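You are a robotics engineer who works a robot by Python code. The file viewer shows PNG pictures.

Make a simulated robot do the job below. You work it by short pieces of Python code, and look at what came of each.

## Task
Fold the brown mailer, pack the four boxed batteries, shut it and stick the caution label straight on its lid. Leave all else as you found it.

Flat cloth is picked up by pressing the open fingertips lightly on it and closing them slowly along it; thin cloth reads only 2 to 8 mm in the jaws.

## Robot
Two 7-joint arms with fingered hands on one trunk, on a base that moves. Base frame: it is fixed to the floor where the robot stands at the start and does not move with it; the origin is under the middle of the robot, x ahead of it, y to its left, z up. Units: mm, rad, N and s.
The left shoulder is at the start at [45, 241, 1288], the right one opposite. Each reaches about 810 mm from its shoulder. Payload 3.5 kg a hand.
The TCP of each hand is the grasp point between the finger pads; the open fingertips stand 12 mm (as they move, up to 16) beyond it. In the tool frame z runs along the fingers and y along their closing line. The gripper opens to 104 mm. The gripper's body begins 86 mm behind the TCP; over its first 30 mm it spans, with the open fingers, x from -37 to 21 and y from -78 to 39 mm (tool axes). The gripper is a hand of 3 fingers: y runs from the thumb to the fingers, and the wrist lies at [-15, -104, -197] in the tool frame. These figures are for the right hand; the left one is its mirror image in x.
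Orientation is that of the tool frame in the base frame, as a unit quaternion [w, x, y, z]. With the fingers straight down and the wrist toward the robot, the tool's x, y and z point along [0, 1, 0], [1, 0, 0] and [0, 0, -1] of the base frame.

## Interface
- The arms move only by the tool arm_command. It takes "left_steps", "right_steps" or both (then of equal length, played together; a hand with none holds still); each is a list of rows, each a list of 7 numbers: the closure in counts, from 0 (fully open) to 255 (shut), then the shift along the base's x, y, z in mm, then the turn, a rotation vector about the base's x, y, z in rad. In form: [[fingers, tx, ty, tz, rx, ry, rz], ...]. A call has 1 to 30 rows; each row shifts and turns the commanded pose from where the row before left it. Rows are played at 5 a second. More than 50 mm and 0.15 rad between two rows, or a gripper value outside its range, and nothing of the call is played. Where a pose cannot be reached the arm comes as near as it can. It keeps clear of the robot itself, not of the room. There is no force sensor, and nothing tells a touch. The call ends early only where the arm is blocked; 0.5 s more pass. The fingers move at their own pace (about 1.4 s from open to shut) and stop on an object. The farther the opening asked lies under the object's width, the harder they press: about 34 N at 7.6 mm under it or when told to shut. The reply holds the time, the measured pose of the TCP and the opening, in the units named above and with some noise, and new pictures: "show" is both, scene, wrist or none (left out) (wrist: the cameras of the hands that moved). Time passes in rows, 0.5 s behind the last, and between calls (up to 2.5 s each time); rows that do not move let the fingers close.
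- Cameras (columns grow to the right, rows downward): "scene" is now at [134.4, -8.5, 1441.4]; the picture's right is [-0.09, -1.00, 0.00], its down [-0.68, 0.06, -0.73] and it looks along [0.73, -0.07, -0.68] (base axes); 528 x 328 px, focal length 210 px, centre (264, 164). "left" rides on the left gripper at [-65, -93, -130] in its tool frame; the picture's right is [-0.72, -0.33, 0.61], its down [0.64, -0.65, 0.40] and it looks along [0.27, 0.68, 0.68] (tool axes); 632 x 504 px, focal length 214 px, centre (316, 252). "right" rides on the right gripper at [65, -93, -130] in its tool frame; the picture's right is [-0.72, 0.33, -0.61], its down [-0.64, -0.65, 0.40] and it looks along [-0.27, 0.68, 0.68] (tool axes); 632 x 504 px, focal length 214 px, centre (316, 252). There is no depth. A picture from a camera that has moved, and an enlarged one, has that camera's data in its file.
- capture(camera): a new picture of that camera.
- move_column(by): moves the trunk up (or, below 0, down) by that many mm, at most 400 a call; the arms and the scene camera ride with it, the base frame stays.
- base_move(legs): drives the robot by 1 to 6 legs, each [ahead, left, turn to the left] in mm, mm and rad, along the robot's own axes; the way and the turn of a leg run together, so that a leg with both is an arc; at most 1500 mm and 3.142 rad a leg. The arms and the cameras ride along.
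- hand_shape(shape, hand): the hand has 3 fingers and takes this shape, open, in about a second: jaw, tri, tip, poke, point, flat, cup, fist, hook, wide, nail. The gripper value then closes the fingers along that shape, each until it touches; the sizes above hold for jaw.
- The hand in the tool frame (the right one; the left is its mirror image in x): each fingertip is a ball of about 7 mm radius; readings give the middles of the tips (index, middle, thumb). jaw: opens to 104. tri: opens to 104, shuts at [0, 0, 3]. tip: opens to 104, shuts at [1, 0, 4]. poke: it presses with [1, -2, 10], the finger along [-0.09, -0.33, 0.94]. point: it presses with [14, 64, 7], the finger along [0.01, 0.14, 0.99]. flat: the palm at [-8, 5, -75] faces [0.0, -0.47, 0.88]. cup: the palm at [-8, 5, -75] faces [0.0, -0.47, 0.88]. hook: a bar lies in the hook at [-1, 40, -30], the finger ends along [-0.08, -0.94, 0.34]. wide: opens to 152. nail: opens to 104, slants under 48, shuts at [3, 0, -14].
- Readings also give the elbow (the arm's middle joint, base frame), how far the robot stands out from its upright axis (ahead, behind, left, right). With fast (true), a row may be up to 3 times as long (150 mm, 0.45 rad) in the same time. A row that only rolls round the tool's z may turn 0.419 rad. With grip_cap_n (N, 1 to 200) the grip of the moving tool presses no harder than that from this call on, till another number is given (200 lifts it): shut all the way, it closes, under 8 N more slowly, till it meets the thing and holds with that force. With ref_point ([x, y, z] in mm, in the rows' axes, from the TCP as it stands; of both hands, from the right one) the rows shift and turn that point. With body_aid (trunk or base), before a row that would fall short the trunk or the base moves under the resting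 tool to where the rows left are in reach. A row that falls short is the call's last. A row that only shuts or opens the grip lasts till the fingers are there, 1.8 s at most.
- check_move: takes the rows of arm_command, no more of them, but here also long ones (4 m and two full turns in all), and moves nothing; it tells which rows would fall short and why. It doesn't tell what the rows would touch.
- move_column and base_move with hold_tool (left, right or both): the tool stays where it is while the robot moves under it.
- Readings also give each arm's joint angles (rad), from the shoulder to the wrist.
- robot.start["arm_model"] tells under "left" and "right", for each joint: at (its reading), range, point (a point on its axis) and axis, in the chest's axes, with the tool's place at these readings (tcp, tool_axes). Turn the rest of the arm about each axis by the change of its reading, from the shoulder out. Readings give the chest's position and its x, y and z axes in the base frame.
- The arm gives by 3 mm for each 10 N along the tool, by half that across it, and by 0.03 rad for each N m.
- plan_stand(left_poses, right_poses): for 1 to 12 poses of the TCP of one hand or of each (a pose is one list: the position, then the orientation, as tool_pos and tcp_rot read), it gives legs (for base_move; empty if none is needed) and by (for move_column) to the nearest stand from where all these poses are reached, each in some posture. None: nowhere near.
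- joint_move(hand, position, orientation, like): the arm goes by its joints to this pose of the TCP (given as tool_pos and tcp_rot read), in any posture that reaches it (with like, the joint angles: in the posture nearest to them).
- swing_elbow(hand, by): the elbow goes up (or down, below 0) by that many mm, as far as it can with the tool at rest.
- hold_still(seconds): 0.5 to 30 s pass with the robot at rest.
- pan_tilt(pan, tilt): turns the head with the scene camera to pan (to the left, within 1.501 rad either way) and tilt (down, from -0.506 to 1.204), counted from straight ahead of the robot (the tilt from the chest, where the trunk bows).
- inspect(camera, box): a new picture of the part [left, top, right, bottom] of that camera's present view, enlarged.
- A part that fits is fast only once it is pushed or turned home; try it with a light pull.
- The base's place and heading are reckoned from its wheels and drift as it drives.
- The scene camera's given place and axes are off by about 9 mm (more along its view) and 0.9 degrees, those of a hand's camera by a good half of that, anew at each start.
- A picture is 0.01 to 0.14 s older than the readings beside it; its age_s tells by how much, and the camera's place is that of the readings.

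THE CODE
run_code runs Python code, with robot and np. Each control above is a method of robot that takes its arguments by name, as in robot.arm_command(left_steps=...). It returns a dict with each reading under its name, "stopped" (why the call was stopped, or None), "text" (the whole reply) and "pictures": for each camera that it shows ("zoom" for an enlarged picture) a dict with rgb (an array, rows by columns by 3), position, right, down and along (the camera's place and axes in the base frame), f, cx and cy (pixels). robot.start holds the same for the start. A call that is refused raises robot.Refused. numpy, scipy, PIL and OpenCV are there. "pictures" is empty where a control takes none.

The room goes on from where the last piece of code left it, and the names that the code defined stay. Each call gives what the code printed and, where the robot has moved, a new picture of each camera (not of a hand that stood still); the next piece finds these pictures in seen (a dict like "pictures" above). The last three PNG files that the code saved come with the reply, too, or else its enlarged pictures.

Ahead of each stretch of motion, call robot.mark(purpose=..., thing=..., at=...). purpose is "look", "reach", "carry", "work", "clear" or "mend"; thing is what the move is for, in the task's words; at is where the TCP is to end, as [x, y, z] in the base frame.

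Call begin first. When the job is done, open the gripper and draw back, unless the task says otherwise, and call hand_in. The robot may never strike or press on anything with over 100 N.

Request:
begin()

```text
The code runs in /workdir/runs/start0.
time_s: 0.0
left_tool_pos: [474.5, 84.0, 1074.5]
left_tcp_rot: [0.0, 0.707, 0.707, 0.0]
left_opening: 103.7
left_shape: jaw
left_fingertips: [[-5.7, 58.7, 2.4], [11.1, 59.2, 4.8], [-0.7, -58.4, 2.3]]
left_joint angles: [0.705, 0.017, -0.52, 2.028, 0.01, -2.011, 0.525]
left_elbow: [247.3, 230.4, 1058.0]
right_tool_pos: [349.4, -343.9, 1030.1]
right_tcp_rot: [0.0, 0.707, 0.707, 0.0]
right_opening: 103.6
right_shape: jaw
right_fingertips: [[6.5, 58.1, 3.8], [-10.8, 58.3, 4.1], [-0.1, -59.1, 2.5]]
right_joint angles: [-0.188, 0.901, 0.314, 2.494, 0.782, -1.517, 0.534]
right_elbow: [25.4, -481.2, 1108.4]
trunk travel left (down, up): [-384.0, 370.0]
robot x, y, heading: [5.1, 4.2, -0.0]
stands out: [552.0, 240.0, 303.0, 560.0]
chest position: [24.4, -0.8, 1289.0]
chest axes: [[0.9975, 0.0, -0.0704], [0.0, 1.0, 0.0], [0.0704, 0.0, 0.9975]]
head pan, tilt: [-0.093, 0.754]
at 0 s; pictures: scene, right, left
```

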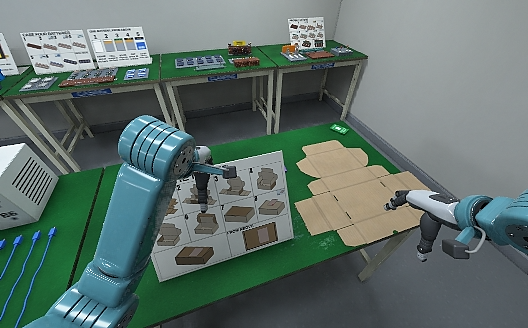

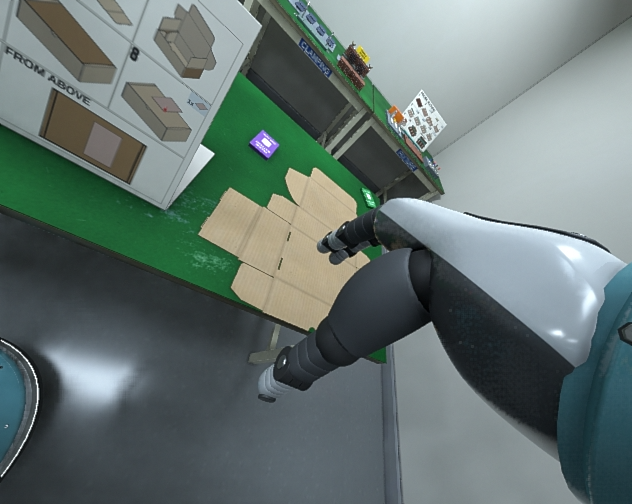

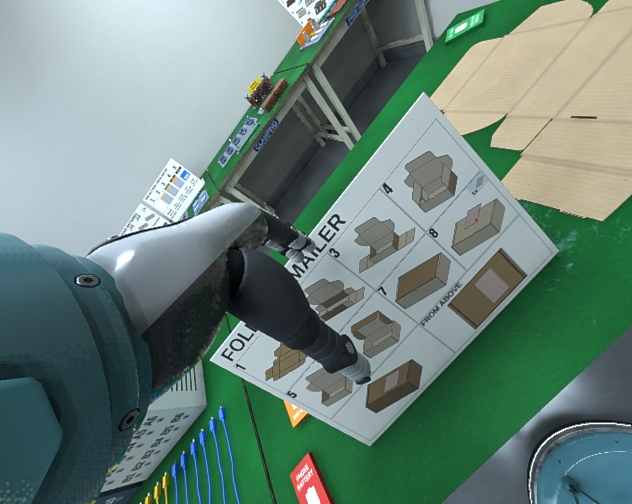

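```python
import json
print(robot.start.keys())
print(robot.start['text'])
print(json.dumps(robot.start['arm_model'],default=str)[:3000])
r=robot.inspect(camera='scene',box=[140,130,310,290])
from PIL import Image
def sv(r,name,cam='zoom'):
    Image.fromarray(np.asarray(r['pictures'][cam]['rgb']).astype('uint8')).save(name)
sv(r,'a.png')
print({k:(v if k!='rgb' else v.shape) for k,v in r['pictures']['zoom'].items()})
r=robot.inspect(camera='scene',box=[280,110,460,260]); sv(r,'b.png')
r=robot.inspect(camera='left',box=[200,80,570,450]); sv(r,'c.png')
```

```text
dict_keys(['stopped', 'text', 'time_s', 'left_tool_pos', 'left_tcp_rot', 'left_opening', 'left_shape', 'left_fingertips', 'left_joint angles', 'left_elbow', 'right_tool_pos', 'right_tcp_rot', 'right_opening', 'right_shape', 'right_fingertips', 'right_joint angles', 'right_elbow', 'trunk travel left (down, up)', 'robot x, y, heading', 'stands out', 'chest position', 'chest axes', 'head pan, tilt', 'pictures', 'arm_model'])
time_s: 0.0
left_tool_pos: [474.5, 84.0, 1074.5]
left_tcp_rot: [0.0, 0.707, 0.707, 0.0]
left_opening: 103.7
left_shape: jaw
left_fingertips: [[-5.7, 58.7, 2.4], [11.1, 59.2, 4.8], [-0.7, -58.4, 2.3]]
left_joint angles: [0.705, 0.017, -0.52, 2.028, 0.01, -2.011, 0.525]
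left_elbow: [247.3, 230.4, 1058.0]
right_tool_pos: [349.4, -343.9, 1030.1]
right_tcp_rot: [0.0, 0.707, 0.707, 0.0]
right_opening: 103.6
right_shape: jaw
right_fingertips: [[6.5, 58.1, 3.8], [-10.8, 58.3, 4.1], [-0.1, -59.1, 2.5]]
right_joint angles: [-0.188, 0.901, 0.314, 2.494, 0.782, -1.517, 0.534]
right_elbow: [25.4, -481.2, 1108.4]
trunk travel left (down, up): [-384.0, 370.0]
robot x, y, heading: [5.1, 4.2, -0.0]
stands out: [552.0, 240.0, 303.0, 560.0]
chest position: [24.4, -0.8, 1289.0]
chest axes: [[0.9975, 0.0, -0.0704], [0.0, 1.0, 0.0], [0.0704, 0.0, 0.9975]]
head pan, tilt: [-0.093, 0.754]
{"left": {"at": [0.70529, 0.01728, -0.52098, 2.02842, 0.01065, -2.0101, 0.52552], "range": [[-1.15192, 2.96706], [-0.40143, 2.56563], [-2.56563, 2.56563], [0.03491, 2.51327], [-2.86234, 2.86234], [-2.00713, 2.00713], [-3.00197, 3.00197]], "point": [[20.0, 173.5, 0.0], [20.0, 240.5, 0.0], [78.6, 242.1, -68.9], [234.6, 231.4, -213.7], [287.5, 185.1, -151.8], [346.4, 99.2, 6.2], [382.5, 99.2, -35.3]], "axis": [[0.0, -1.0, 0.0], [0.7615, 0.0, 0.6482], [-0.6481, -0.0173, 0.7613], [-0.3692, -0.8672, -0.334], [-0.3111, 0.454, -0.8349], [-0.3785, -0.865, -0.3293], [-0.6567, 0.0002, 0.7542]], "slides": [false, false, false, false, false, false, false], "tcp": [464.5, 84.0, -183.2], "tool_axes": [[0.0002, 1.0, -0.0001], [0.9975, -0.0002, 0.0706], [0.0706, -0.0001, -0.9975]]}, "right": {"at": [-0.18815, 0.90094, 0.31433, 2.49373, 0.78243, -1.51617, 0.53425], "range": [[-1.15192, 2.96706], [-0.40143, 2.56563], [-2.56563, 2.56563], [0.03491, 2.51327], [-2.86234, 2.86234], [-2.00713, 2.00713], [-3.00197, 3.00197]], "point": [[20.0, -173.5, 0.0], [20.0, -240.5, 0.0], [9.5, -311.5, -55.2], [13.1, -482.5, -182.2], [94.5, -455.1, -144.9], [223.9, -358.7, -45.9], [260.0, -358.7, -87.4]], "axis":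 [[0.0, -1.0, 0.0], [-0.9823, 0.0, 0.1871], [-0.1162, -0.7839, -0.6099], [-0.1643, -0.5904, 0.7902], [0.6838, 0.5091, 0.5226], [0.3846, -0.8602, 0.3348], [0.6564, -0.0001, -0.7544]], "slides": [false, false, false, false, false, false, false], "tcp": [341.9, -343.7, -235.3], "tool_axes": [[-0.0006, 1.0, -0.0006], [0.9975, 0.0007, 0.0703], [0.0703, -0.0006, -0.9975]]}}
{'position': array([ 134.4,   -8.5, 1441.4]), 'right': array([-0.0916, -0.9958,  0.    ]), 'down': array([-0.6812,  0.0626, -0.7294]), 'along': array([ 0.7264, -0.0668, -0.684 ]), 'f': 430.5, 'cx': 343.9, 'cy': 69.7, 'age_s': 0.039, 'rgb': (328, 528, 3)}
at 0 s; pictures: a.png, b.png, c.png
```

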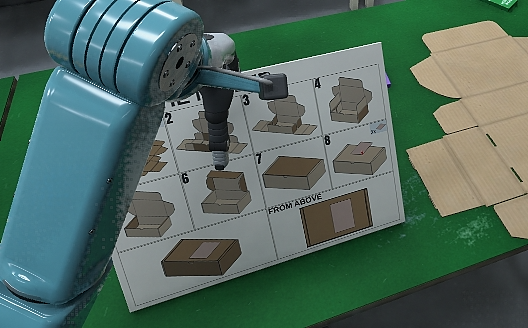

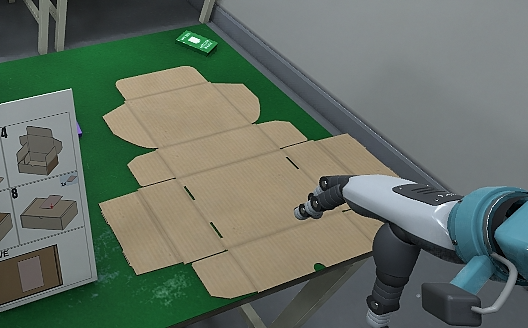

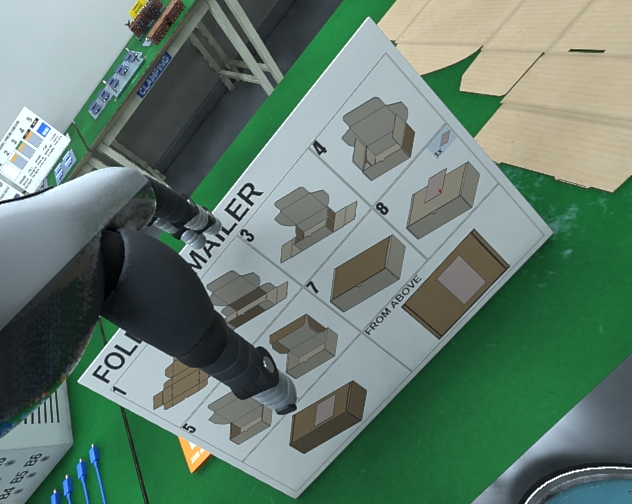

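```python
r=robot.inspect(camera='scene',box=[205,160,293,216]); sv(r,'a.png')
r=robot.inspect(camera='scene',box=[165,195,305,275]); sv(r,'b.png')
r=robot.inspect(camera='left',box=[340,140,500,280]); sv(r,'c.png')
```

```text
at 0 s; pictures: a.png, b.png, c.png
```

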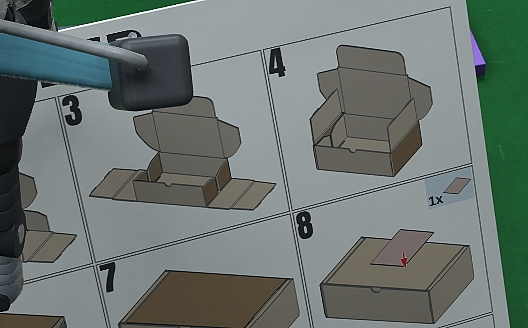

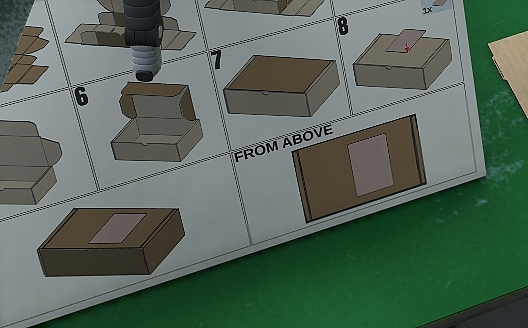

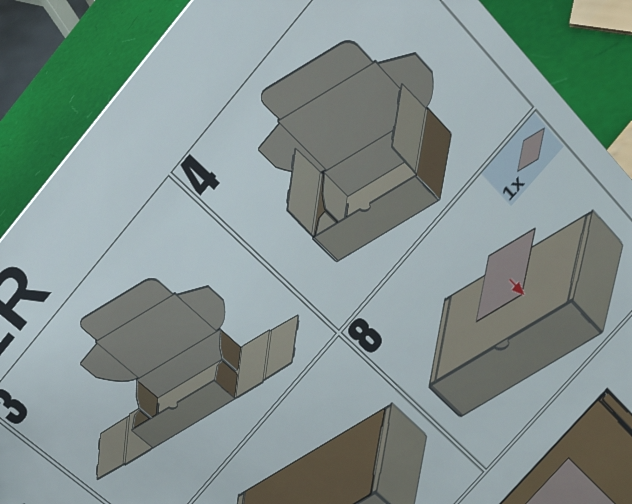

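```python
r=robot.inspect(camera='left',box=[250,260,430,420]); sv(r,'a.png')
r=robot.inspect(camera='right',box=[0,0,230,200]); sv(r,'b.png')
r=robot.inspect(camera='right',box=[180,110,400,340]); sv(r,'c.png')
```

```text
at 0 s; pictures: a.png, b.png, c.png
```

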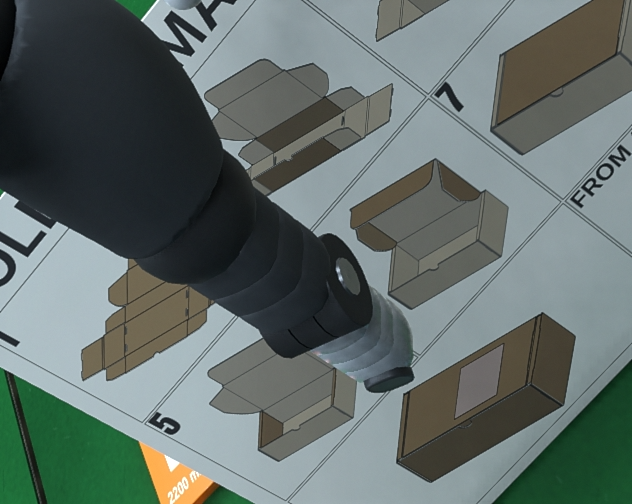

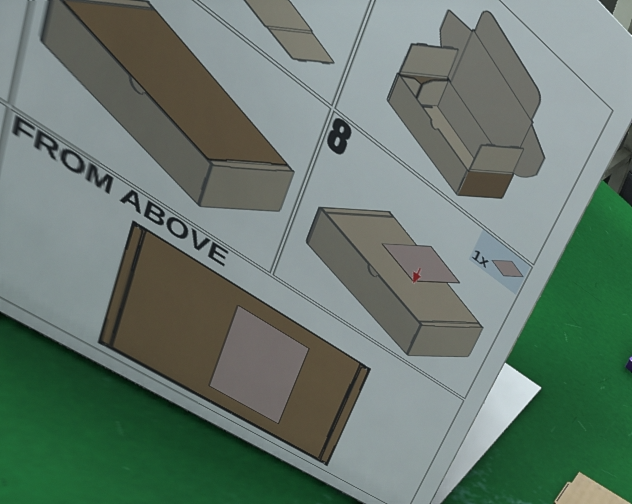

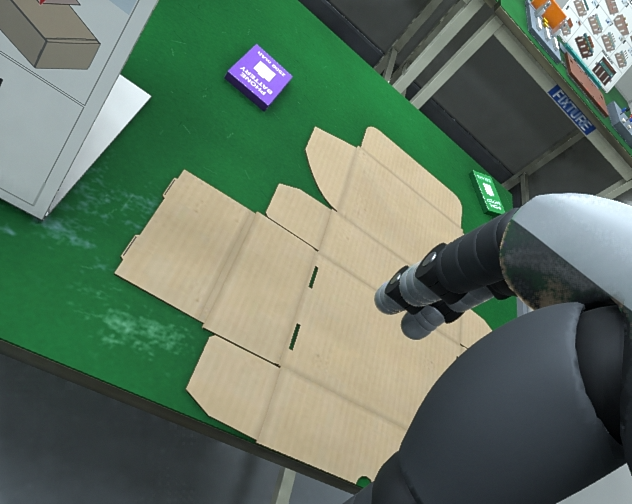

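```python
import cv2
from scipy.spatial.transform import Rotation as Rot
np.set_printoptions(precision=1,suppress=True,linewidth=200)
def ray(p,u,v):
    d=np.array(p['along'])+np.array(p['right'])*(u-p['cx'])/p['f']+np.array(p['down'])*(v-p['cy'])/p['f']
    return np.array(p['position'],float),d/np.linalg.norm(d)
def onz(p,u,v,z):
    o,d=ray(p,u,v); return o+d*(z-o[2])/d[2]
def proj(p,X):
    X=np.asarray(X,float)-np.array(p['position'])
    z=X@np.array(p['along']); 
    return np.stack([p['cx']+p['f']*(X@np.array(p['right']))/z,p['cy']+p['f']*(X@np.array(p['down']))/z],-1)
def tri(*obs):
    A=np.zeros((3,3));b=np.zeros(3);R=[]
    for p,u,v in obs:
        o,d=ray(p,u,v);M=np.eye(3)-np.outer(d,d);A+=M;b+=M@o;R.append((o,M))
    X=np.linalg.solve(A,b)
    return X,[round(float(np.linalg.norm(M@(X-o))),1) for o,M in R]
def insp(cam,box,name=None):
    r=robot.inspect(camera=cam,box=[int(b) for b in box]); p=r['pictures']['zoom']
    if name: Image.fromarray(np.asarray(p['rgb']).astype('uint8')).save(name)
    return p
P0=robot.start['pictures']
zs=insp('scene',[280,110,460,260],'a.png')
zr=insp('right',[180,110,400,340],'b.png')
zl=insp('left',[120,330,380,504],'c.png')
for k in P0: print(k,{a:b for a,b in P0[k].items() if a!='rgb'})
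```

```text
scene {'position': array([ 134.4,   -8.5, 1441.4]), 'right': array([-0.1, -1. ,  0. ]), 'down': array([-0.7,  0.1, -0.7]), 'along': array([ 0.7, -0.1, -0.7]), 'f': 210.0, 'cx': 264.0, 'cy': 164.0, 'age_s': 0.039}
right {'position': array([ 256.7, -278.6, 1160.4]), 'right': array([ 0.3, -0.7,  0.6]), 'down': array([-0.7, -0.6, -0.4]), 'along': array([ 0.7, -0.3, -0.7]), 'f': 214.5, 'cx': 316.0, 'cy': 252.0, 'age_s': 0.022}
left {'position': array([ 382.1,   19.2, 1203.4]), 'right': array([-0.3, -0.7, -0.6]), 'down': array([-0.7,  0.6, -0.4]), 'along': array([ 0.7,  0.3, -0.7]), 'f': 214.5, 'cx': 316.0, 'cy': 252.0, 'age_s': 0.044}
at 0 s; pictures: a.png, b.png, c.png
```

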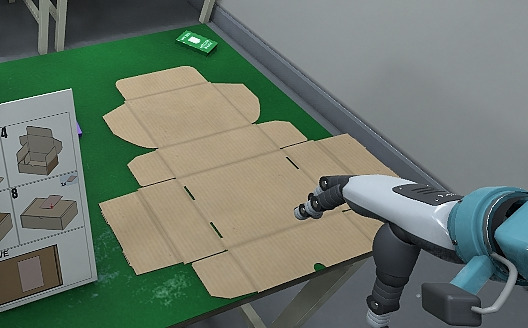

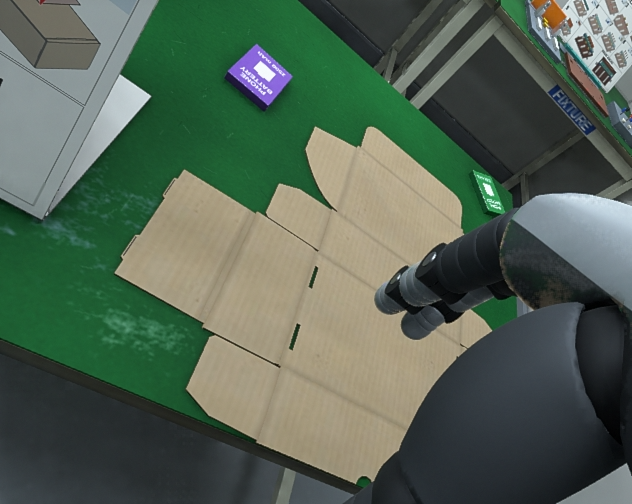

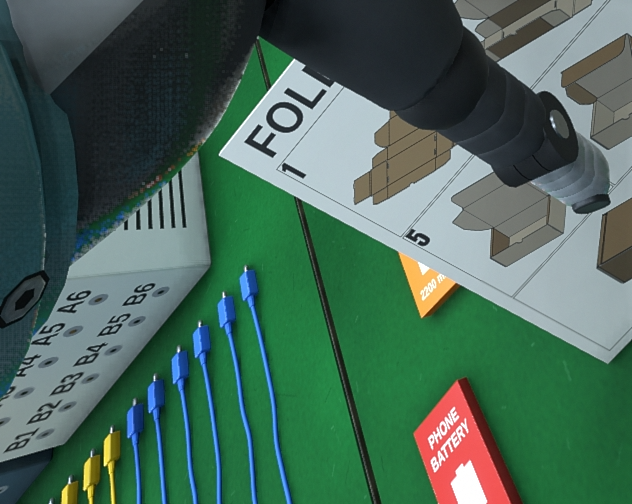

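```python
np.set_printoptions(precision=3,suppress=True,linewidth=200)
pairs={'wallL far tip':((99,203),(184,171)),'wallL near tip':((135,274),(115,272)),'slot1':((189,192),(314,277)),'slot2':((216,230),(295,336)),
'notch':((319,267),(364,481)),'green':((196,41),(488,192)),'earLfront tip':((192,266),(212,335)),'frontcornerL':((254,291),(257,441))}
for k,(a,b) in pairs.items():
    print(k,tri((zs,*a),(zr,*b)))
```

```text
wallL far tip (array([ 622.431, -174.915,  763.678]), [1.8, 1.8])
wallL near tip (array([ 484.067, -205.762,  758.072]), [1.4, 1.4])
slot1 (array([ 641.349, -352.075,  751.774]), [2.8, 2.8])
slot2 (array([ 558.331, -372.001,  749.145]), [2.9, 2.9])
notch (array([ 492.206, -540.356,  710.464]), [1.7, 1.7])
green (array([1117.841, -538.129,  761.805]), [4.9, 4.9])
earLfront tip (array([ 492.43 , -303.048,  755.997]), [3.3, 3.3])
frontcornerL (array([ 457.8  , -406.971,  712.632]), [0.2, 0.2])
at 0 s; pictures: none, as the robot has not moved
```

```python
def rect(p,z,xr,yr,s=1.0,grid=50,name=None):
    # image: up = +x, left = +y
    xs=np.arange(xr[1],xr[0],-1/s); ys=np.arange(yr[1],yr[0],-1/s)
    X,Y=np.meshgrid(xs,ys,indexing='ij')
    uv=proj(p,np.stack([X,Y,np.full_like(X,z)],-1)).astype('float32')
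    im=cv2.remap(np.asarray(p['rgb']).astype('uint8'),uv[...,0],uv[...,1],cv2.INTER_CUBIC)
    im=np.ascontiguousarray(im)
    if grid:
        ov=im.copy()
        for x in np.arange(np.ceil(xr[0]/grid)*grid,xr[1],grid):
            r_=int(round((xr[1]-x)*s)); cv2.line(ov,(0,r_),(im.shape[1],r_),(255,255,255),1); cv2.putText(im,str(int(x)),(2,r_-2),0,0.4,(255,255,0),1);cv2.putText(ov,str(int(x)),(2,r_-2),0,0.4,(255,255,0),1)
        for y in np.arange(np.ceil(yr[0]/grid)*grid,yr[1],grid):
            c=int(round((yr[1]-y)*s)); cv2.line(ov,(c,0),(c,im.shape[0]),(255,255,255),1); cv2.putText(im,str(int(y)),(c+2,12),0,0.4,(255,255,0),1);cv2.putText(ov,str(int(y)),(c+2,12),0,0.4,(255,255,0),1)
        im=cv2.addWeighted(im,0.72,ov,0.28,0)
    if name: Image.fromarray(im).save(name)
    return im
rect(zs,752,(350,1200),(-850,-50),1.1,name='a.png')
rect(P0['scene'],752,(150,1300),(-900,900),0.6,100,name='b.png')
rect(P0['left'],752,(150,1300),(-900,900),0.6,100,name='c.png');
```

```text
at 0 s; pictures: a.png, b.png, c.png
```

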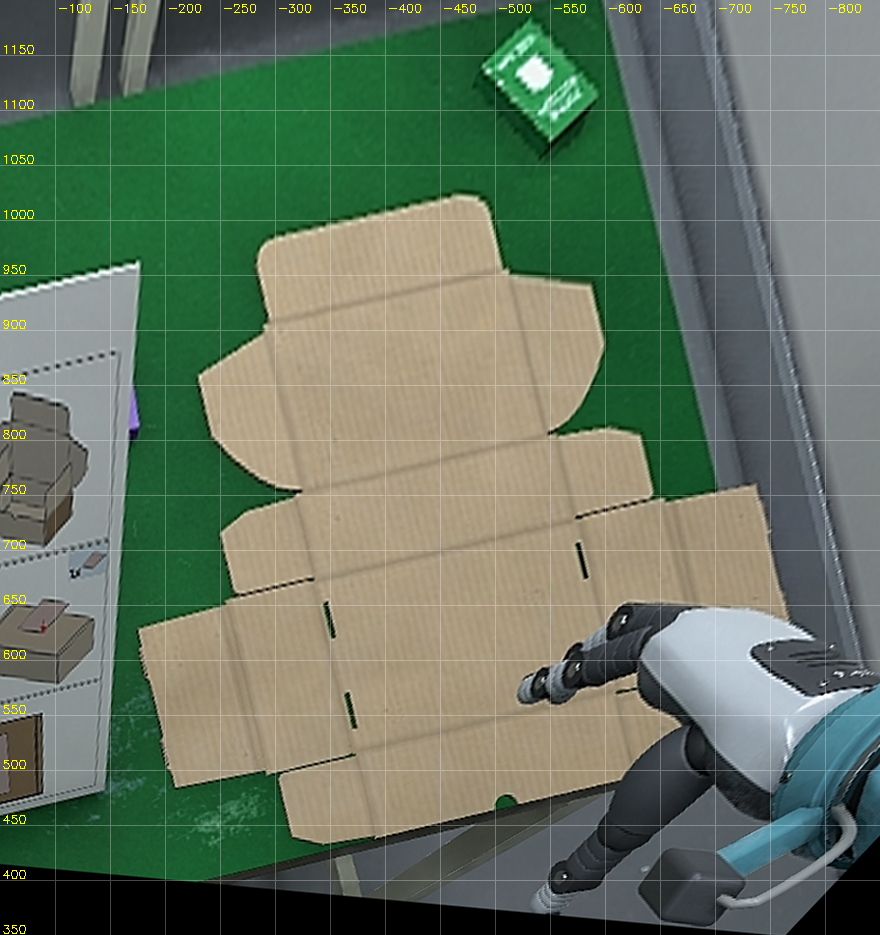

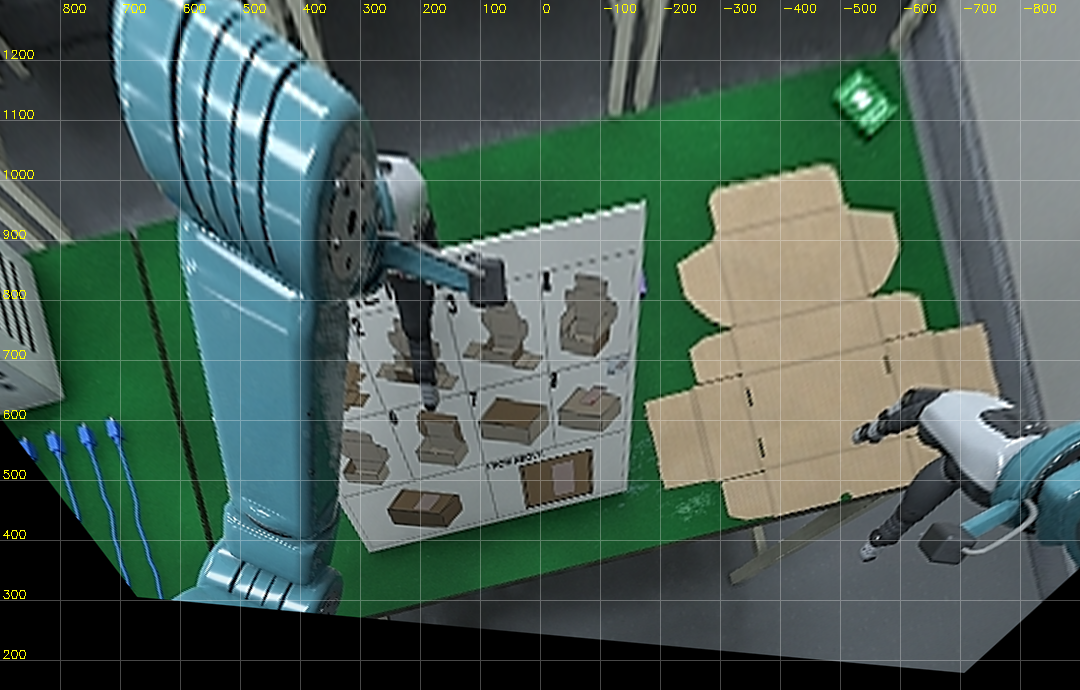

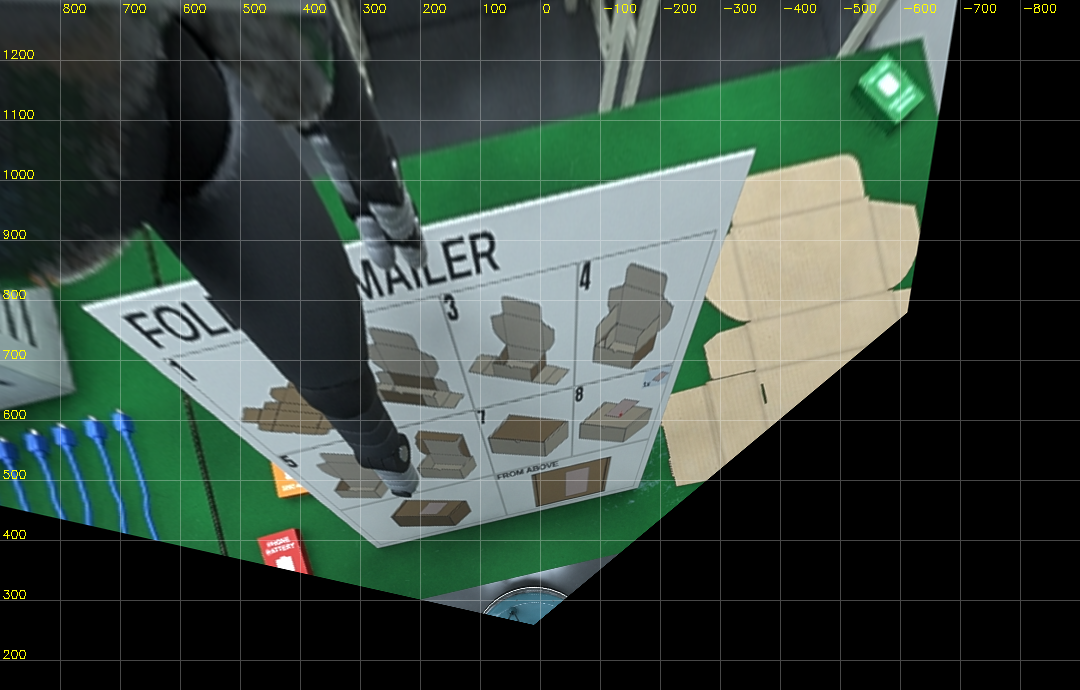

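```python
robot.mark(purpose='look',thing='brown mailer and the room beside the bench',at=[349,-344,1030])
r=robot.pan_tilt(pan=-0.75,tilt=0.95)
s1=r['pictures']['scene']
print(r['text'])
rect(s1,0,(-600,1500),(-1600,300),0.45,100,name='a.png');
```

```text
time_s: 1.4
left_tool_pos: [474.5, 84.0, 1074.5]
left_tcp_rot: [0.0, 0.707, 0.707, 0.0]
left_opening: 103.7
left_shape: jaw
left_fingertips: [[-5.7, 58.7, 2.4], [11.1, 59.2, 4.8], [-0.7, -58.4, 2.3]]
left_joint angles: [0.705, 0.017, -0.52, 2.028, 0.01, -2.011, 0.525]
left_elbow: [247.3, 230.4, 1058.0]
right_tool_pos: [349.4, -343.9, 1030.1]
right_tcp_rot: [0.0, 0.707, 0.707, 0.0]
right_opening: 103.6
right_shape: jaw
right_fingertips: [[6.5, 58.1, 3.8], [-10.8, 58.3, 4.1], [-0.1, -59.1, 2.5]]
right_joint angles: [-0.188, 0.901, 0.314, 2.494, 0.782, -1.517, 0.534]
right_elbow: [25.4, -481.2, 1108.4]
trunk travel left (down, up): [-384.0, 370.0]
robot x, y, heading: [5.1, 4.2, -0.0]
stands out: [552.0, 240.0, 303.0, 560.0]
chest position: [24.4, -0.8, 1289.0]
chest axes: [[0.9975, 0.0, -0.0704], [0.0, 1.0, 0.0], [0.0704, 0.0, 0.9975]]
head pan, tilt: [-0.749, 0.951]
at 1 s; pictures: scene, a.png
```

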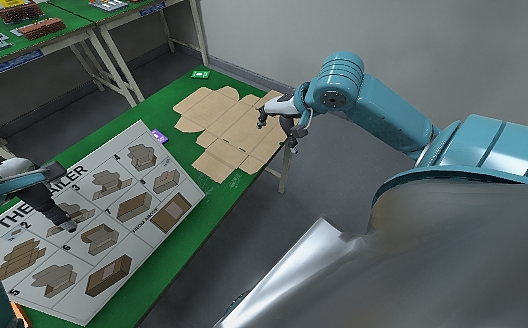

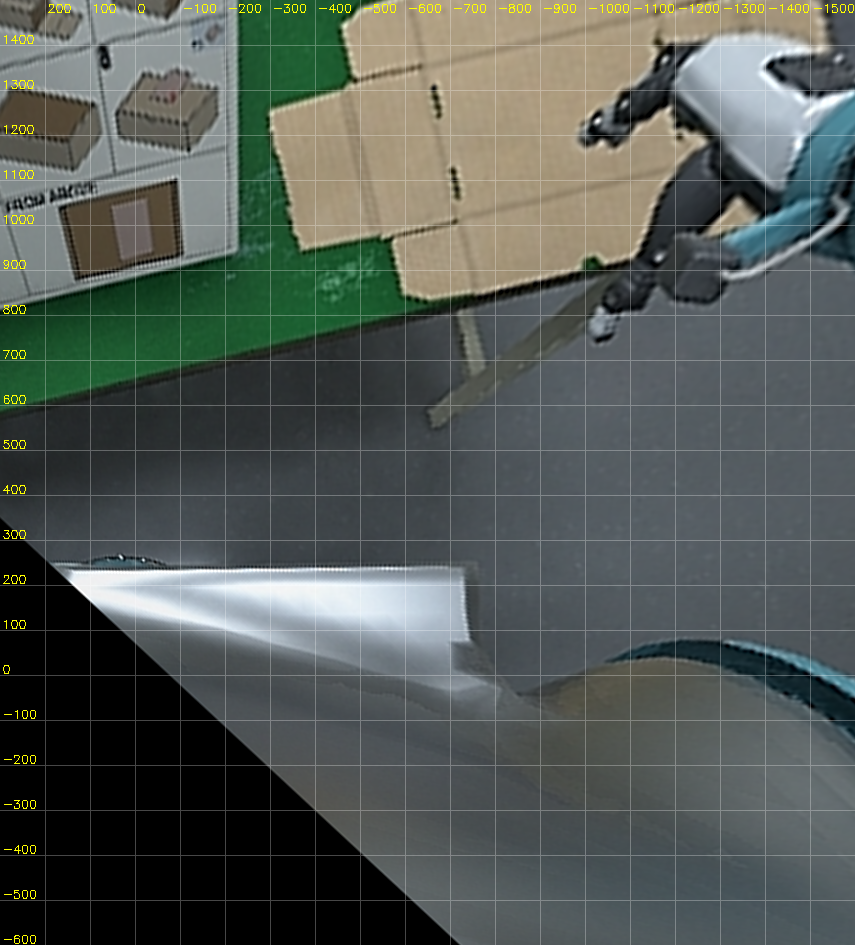

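```python
for uv in [(220,70),(280,92),(400,143),(282,192)]: print(uv,onz(s1,*uv,0))
z2=insp('scene',[140,60,310,200],'a.png')
z3=insp('scene',[0,110,220,328],'b.png')
rect(z2,752,(350,1200),(-850,-50),1.1,name='c.png');
```

```text
(220, 70) [ 2248.355 -1314.113     0.   ]
(280, 92) [ 1440.68  -1539.886     0.   ]
(400, 143) [  185.008 -1797.984     0.   ]
(282, 192) [ 561.014 -668.582   -0.   ]
at 1 s; pictures: a.png, b.png, c.png
```

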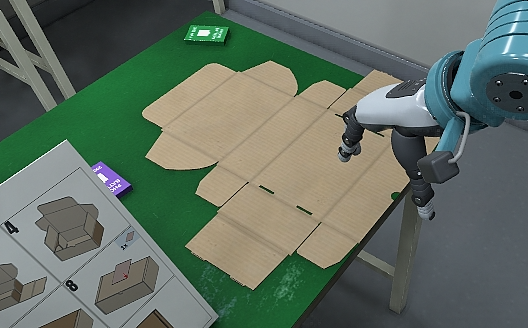

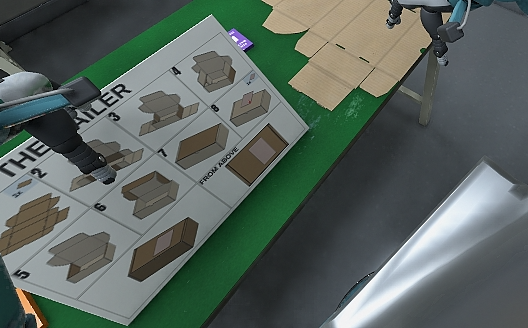

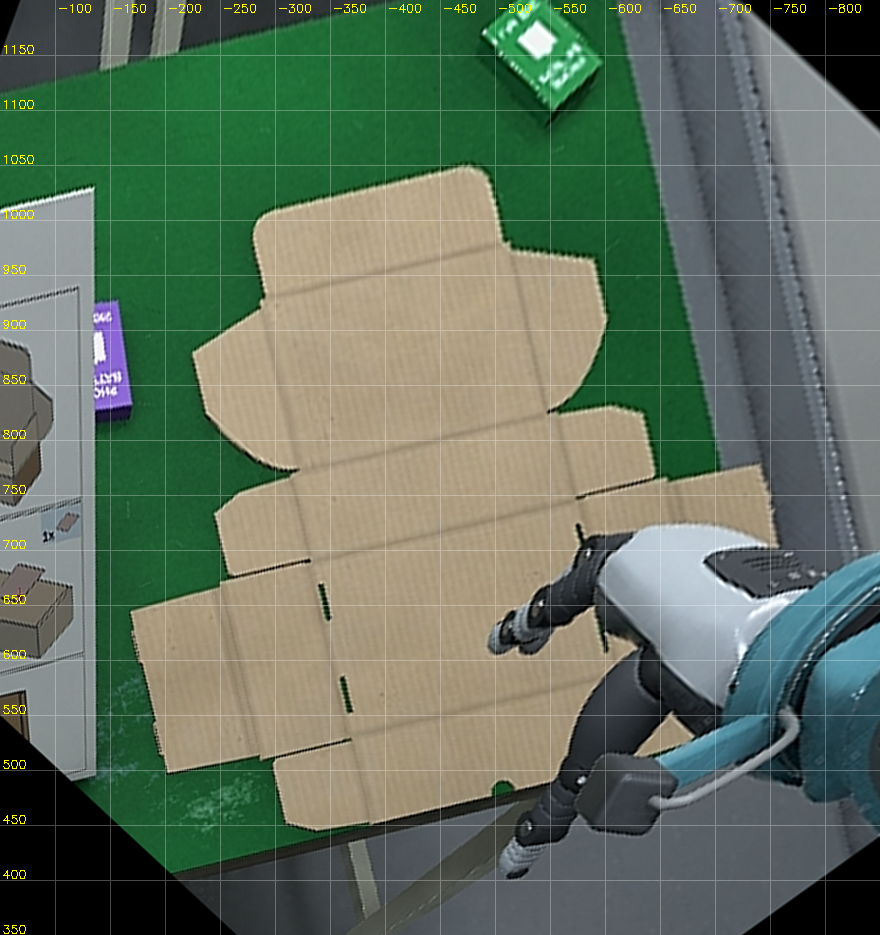

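```python
print('board top right',tri((P0['scene'],282,151),(P0['left'],423,93),(s1,140,123)))
print('board bottom right',tri((P0['scene'],294,238),(P0['left'],559,250),(s1,205,196)))
print('board bottom left',tri((P0['scene'],160,282),(P0['left'],370,445),(s1,87,327)))
# bench edge direction
a=onz(z2,300,323,752); b=onz(z2,400,207,752); print(a,b,np.degrees(np.arctan2(b[0]-a[0],-(b[1]-a[1]))))
a=onz(zs,175,324,752); b=onz(zs,360,257,752); print(a,b,np.degrees(np.arctan2(b[0]-a[0],-(b[1]-a[1]))))
a=onz(P0['scene'],145,325,752); b=onz(P0['scene'],350,251,752); print(a,b,np.degrees(np.arctan2(b[0]-a[0],-(b[1]-a[1]))))
import inspect as _i
print([m for m in dir(robot) if not m.startswith('_')])
```

```text
board top right (array([ 581.213,  -94.519, 1067.518]), [5.5, 1.7, 3.9])
board bottom right (array([ 469.043, -136.372,  794.907]), [8.6, 11.6, 8.5])
board bottom left (array([388.528, 290.039, 734.862]), [2.7, 9.3, 10.3])
[ 402.19  -220.152  752.   ] [ 457.626 -493.482  752.   ] 11.465011242188847
[ 402.012 -246.061  752.   ] [ 481.116 -586.702  752.   ] 13.073482228948253
[276.39  293.987 752.   ] [ 418.691 -322.147  752.   ] 13.004893675078385
['Refused', 'start']
at 1 s; pictures: none, as the robot has not moved
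```

```python
def q2R(q): return Rot.from_quat([q[1],q[2],q[3],q[0]])
def R2q(R):
    x=R.as_quat(); return [float(x[3]),float(x[0]),float(x[1]),float(x[2])]
ST={'r':robot.start}
CMD={}
def sync(r=None,hands=('left','right')):
    r=r or ST['r']
    for h in hands:
        g=CMD.get(h,{}).get('g',0)
        CMD[h]={'p':np.array(r[h+'_tool_pos'],float),'R':q2R(r[h+'_tcp_rot']),'g':g}
sync()
def upd(r):
    ST['r']=r
    if r.get('stopped'): print('STOPPED:',r['stopped'])
    return r
robot.mark(purpose='reach',thing='brown mailer',at=[447,-196,1110])
n=5
d=np.array([-110,215,40.])
w=np.array([.14,.23,.26,.23,.14]); 
rows=[[0,-25,10,35,0,0,0]]+[[0,*map(float,(d-np.array([-25,10,35]))*k),0,0,0] for k in [.16,.2,.2,.2,.14,.1]]
print(robot.check_move(left_steps=rows)['text'])
r=upd(robot.arm_command(left_steps=rows))
print(r['left_tool_pos'],r['left_elbow'],r['left_joint angles'])
```

```text
left hand would fall short: row 6 (row 6: joint 4 at its end (1 is at the shoulder); short by 11.0 mm and 0.0 rad; the last pose is in reach with the trunk moved by 50.0 mm; with body_aid the robot looks for a place from which the rows are in reach)
left fingertips at the last pose, as now bent (base frame): [[424.0, 293.0, 1111.0], [425.0, 310.0, 1110.0], [307.0, 299.0, 1112.0]]
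[376.6, 277.9, 1115.5] [136.3, 523.0, 1245.8] [0.984, 1.314, -0.745, 2.51, 1.056, -1.511, 1.084]
at 4 s; pictures: scene, left
```

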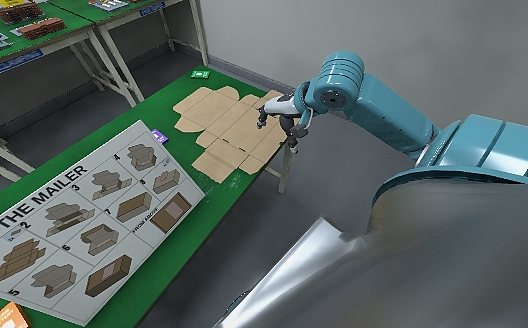

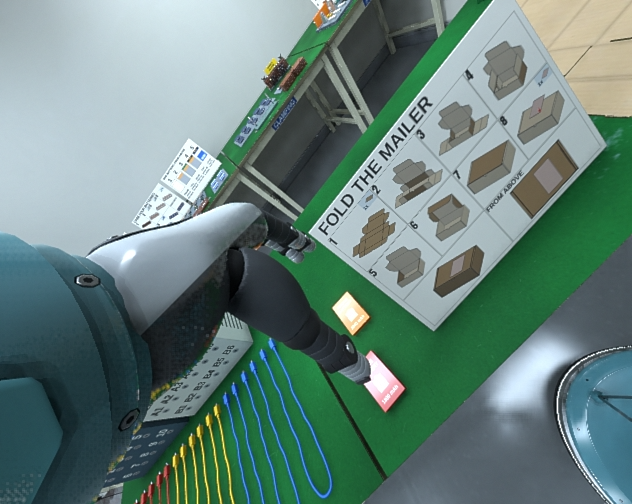

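```python
L1=seen['left']; S1b=seen['scene']
zb1=insp('left',[330,140,490,310],'a.png')
zb2=insp('left',[300,260,450,420],'b.png')
zb3=insp('left',[490,120,600,230],'c.png')
```

```text
at 4 s; pictures: a.png, b.png, c.png
```

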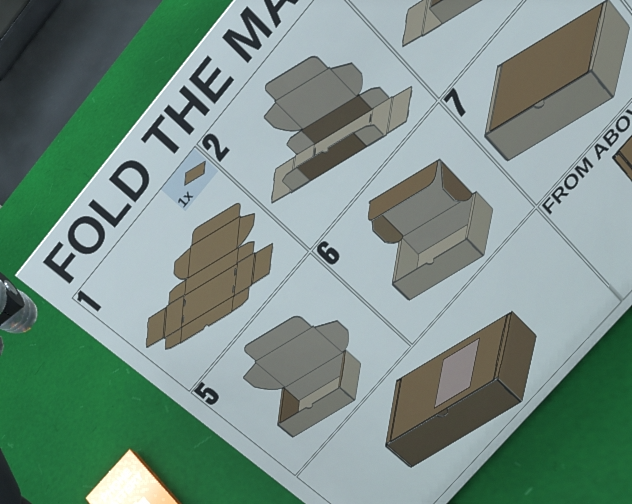

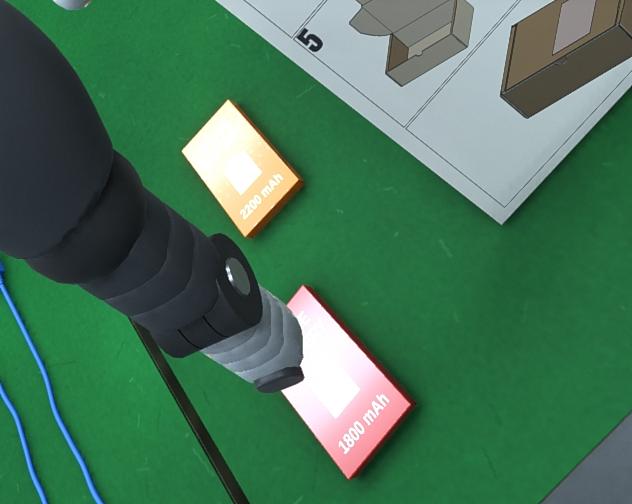

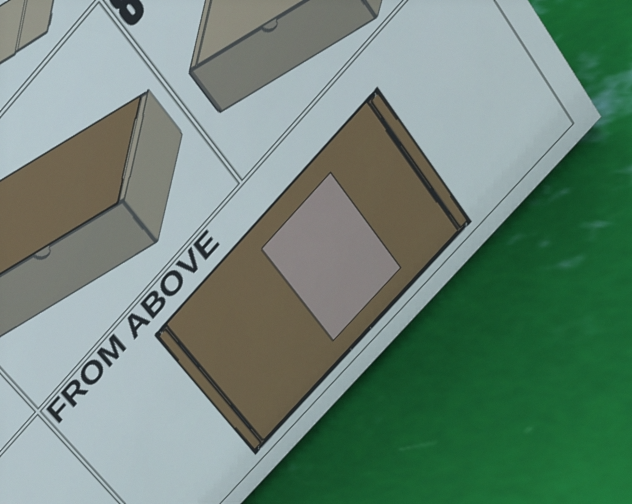

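```python
H=cv2.getPerspectiveTransform(np.float32([(155,334),(377,88),(471,222),(256,454)]),np.float32([(0,1),(1,1),(1,0),(0,0)]))
print(cv2.perspectiveTransform(np.float32([[(262,249),(331,172),(401,268),(333,341)]]),H))
print('red',[onz(zb2,*p,765) for p in [(305,285),(415,403),(352,478)]])
print('orange',[onz(zb2,*p,765) for p in [(230,100),(301,180),(246,235),(183,152)]])
th=np.radians(12.5)
tgt=np.array([630,-463])-475*np.array([np.cos(th),np.sin(th)]); print(tgt)
x0,y0,h0=ST['r']['robot x, y, heading']
d=tgt-np.array([x0,y0])
# arc leg: body-frame way that ends at d
a=th; V=np.array([[np.sin(a)/a,-(1-np.cos(a))/a],[(1-np.cos(a))/a,np.sin(a)/a]])
leg=np.linalg.solve(V,d); print(leg)
robot.mark(purpose='reach',thing='brown mailer',at=[580,-830,1030])
r=upd(robot.base_move(legs=[[float(leg[0]),float(leg[1]),float(th)]]))
print(r['text'])
r=upd(robot.pan_tilt(pan=0,tilt=0.95))
sync()
```

```text
[[[0.425 0.862]
  [0.738 0.866]
  [0.736 0.131]
  [0.424 0.134]]]
red [array([421.148, 387.748, 765.   ]), array([334.253, 360.885, 765.   ]), array([317.897, 418.447, 765.   ])]
orange [array([571.905, 370.3  , 765.   ]), array([482.317, 352.139, 765.   ]), array([472.556, 410.964, 765.   ]), array([560.263, 429.432, 765.   ])]
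[ 166.259 -565.809]
[  98.341 -585.326]
time_s: 7.2
left_tool_pos: [468.8, -217.4, 1114.9]
left_tcp_rot: [-0.002, 0.624, 0.782, -0.003]
left_opening: 103.8
left_shape: jaw
left_fingertips: [[-5.7, 58.7, 2.4], [11.1, 59.2, 4.8], [-0.7, -58.4, 2.3]]
left_joint angles: [0.984, 1.314, -0.745, 2.51, 1.052, -1.51, 1.084]
left_elbow: [175.8, -28.9, 1246.1]
right_tool_pos: [580.5, -831.3, 1029.3]
right_tcp_rot: [0.001, 0.623, 0.782, 0.0]
right_opening: 103.6
right_shape: jaw
right_fingertips: [[6.5, 58.1, 3.8], [-10.8, 58.3, 4.1], [-0.1, -59.1, 2.5]]
right_joint angles: [-0.187, 0.901, 0.316, 2.494, 0.784, -1.517, 0.534]
right_elbow: [295.9, -1037.6, 1107.4]
trunk travel left (down, up): [-383.0, 371.0]
robot x, y, heading: [166.6, -571.4, 0.224]
stands out: [453.0, 240.0, 595.0, 561.0]
chest position: [188.4, -569.0, 1289.4]
chest axes: [[0.9726, 0.2215, -0.0707], [-0.2221, 0.975, 0.0004], [0.069, 0.0153, 0.9975]]
head pan, tilt: [-0.749, 0.951]
at 9 s; pictures: scene, right, left
```

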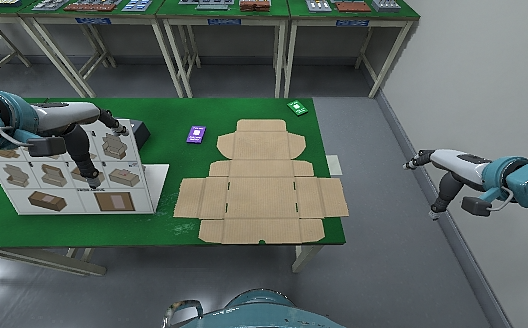

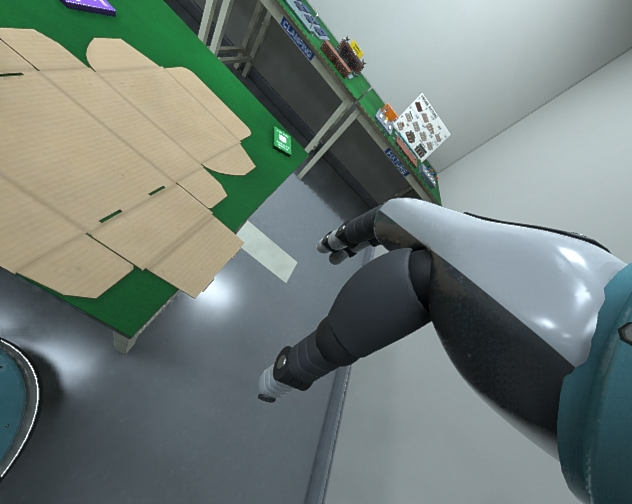

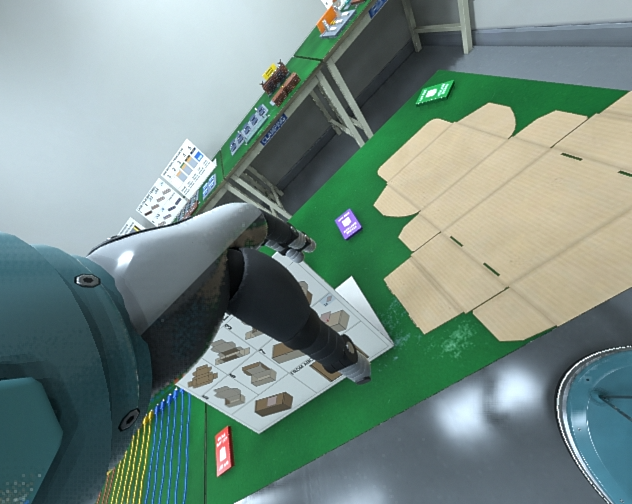

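```python
S2=seen['scene'];R2=seen['right'];L2=seen['left']; st2=ST['r']
a=insp('scene',[100,95,215,175],'a.png')
zS=insp('scene',[160,110,370,250],'b.png')
c=insp('right',[200,200,340,320],'c.png')
```

```text
at 9 s; pictures: a.png, b.png, c.png
```

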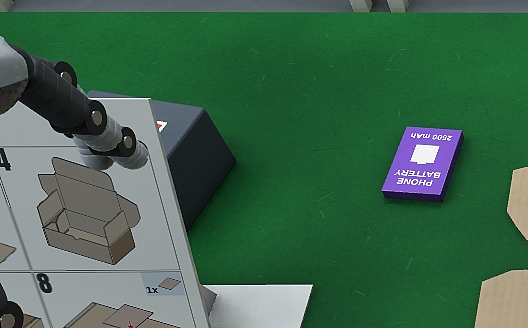

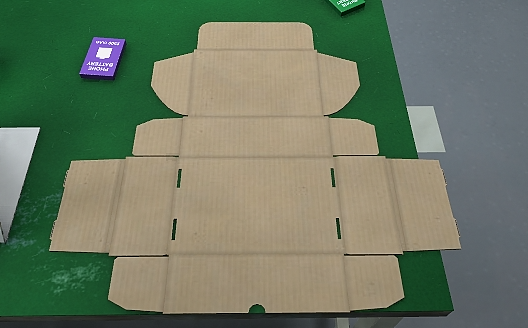

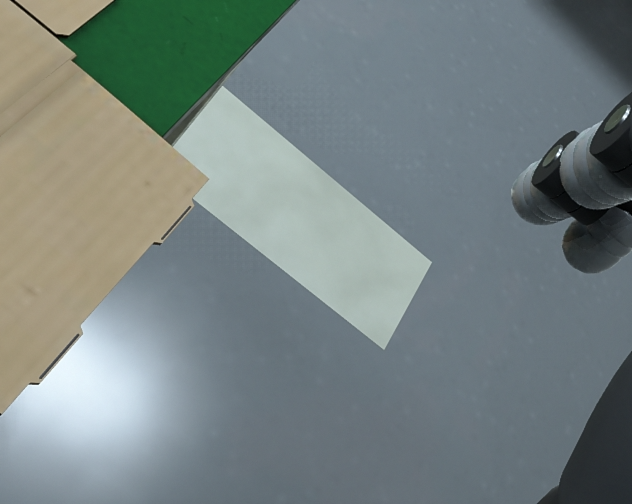

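```python
TH=0.224
RW=Rot.from_euler('z',TH); OW=np.array([166.6,-571.4,0])
def W2B(p): return RW.apply(np.asarray(p,float))+OW
def B2W(p): return RW.inv().apply(np.asarray(p,float)-OW)
def camW(p):
    q=dict(p); q['position']=B2W(p['position'])
    for k in ('right','down','along'): q[k]=RW.inv().apply(np.asarray(p[k],float))
    return q
def tiles(cam,box,nx,ny):
    out=[];l,t,r_,b=box
    for i in range(nx):
        for j in range(ny):
            out.append(insp(cam,[l+(r_-l)*i/nx-2,t+(b-t)*j/ny-2,l+(r_-l)*(i+1)/nx+2,t+(b-t)*(j+1)/ny+2]))
    return out
def mosaic(ps,z,xr,yr,s):
    xs=np.arange(xr[1],xr[0],-1/s); ys=np.arange(yr[1],yr[0],-1/s)
    X,Y=np.meshgrid(xs,ys,indexing='ij'); P=np.stack([X,Y,np.full_like(X,z)],-1)
    out=np.zeros(X.shape+(3,),'uint8')
    for p in ps:
        uv=proj(p,P).astype('float32'); h,w=p['rgb'].shape[:2]
        m=(uv[...,0]>1)&(uv[...,0]<w-2)&(uv[...,1]>1)&(uv[...,1]<h-2)&(((P-p['position'])@p['along'])>0)
        im=cv2.remap(np.asarray(p['rgb']).astype('uint8'),uv[...,0],uv[...,1],cv2.INTER_LINEAR)
        out[m]=im[m]
    return out
def gridon(im,xr,yr,s,grid=50):
    im=np.ascontiguousarray(im); ov=im.copy()
    for x in np.arange(np.ceil(xr[0]/grid)*grid,xr[1],grid):
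        r_=int(round((xr[1]-x)*s)); cv2.line(ov,(0,r_),(im.shape[1],r_),(255,255,255),1)
    for y in np.arange(np.ceil(yr[0]/grid)*grid,yr[1],grid):
        c=int(round((yr[1]-y)*s)); cv2.line(ov,(c,0),(c,im.shape[0]),(255,255,255),1)
    im=cv2.addWeighted(im,0.75,ov,0.25,0)
    for x in np.arange(np.ceil(xr[0]/grid)*grid,xr[1],grid):
        cv2.putText(im,str(int(x)),(2,int(round((xr[1]-x)*s))-2),0,0.4,(255,255,0),1)
    for y in np.arange(np.ceil(yr[0]/grid)*grid,yr[1],grid):
        cv2.putText(im,str(int(y)),(int(round((yr[1]-y)*s))+2,12),0,0.4,(255,255,0),1)
    return im
def save(im,name): Image.fromarray(np.asarray(im).astype('uint8')).save(name)
TS=tiles('scene',[165,110,360,250],3,3)
TL=tiles('left',[370,90,630,350],3,3)
TR=tiles('right',[2,20,270,310],3,3)
xr,yr=(290,920),(-340,320)
for T,n in ((TS,'a.png'),(TL,'b.png'),(TR,'c.png')):
    save(gridon(mosaic([camW(p) for p in T],752,xr,yr,1.5),xr,yr,1.5),n)
```

```text
at 9 s; pictures: a.png, b.png, c.png
```

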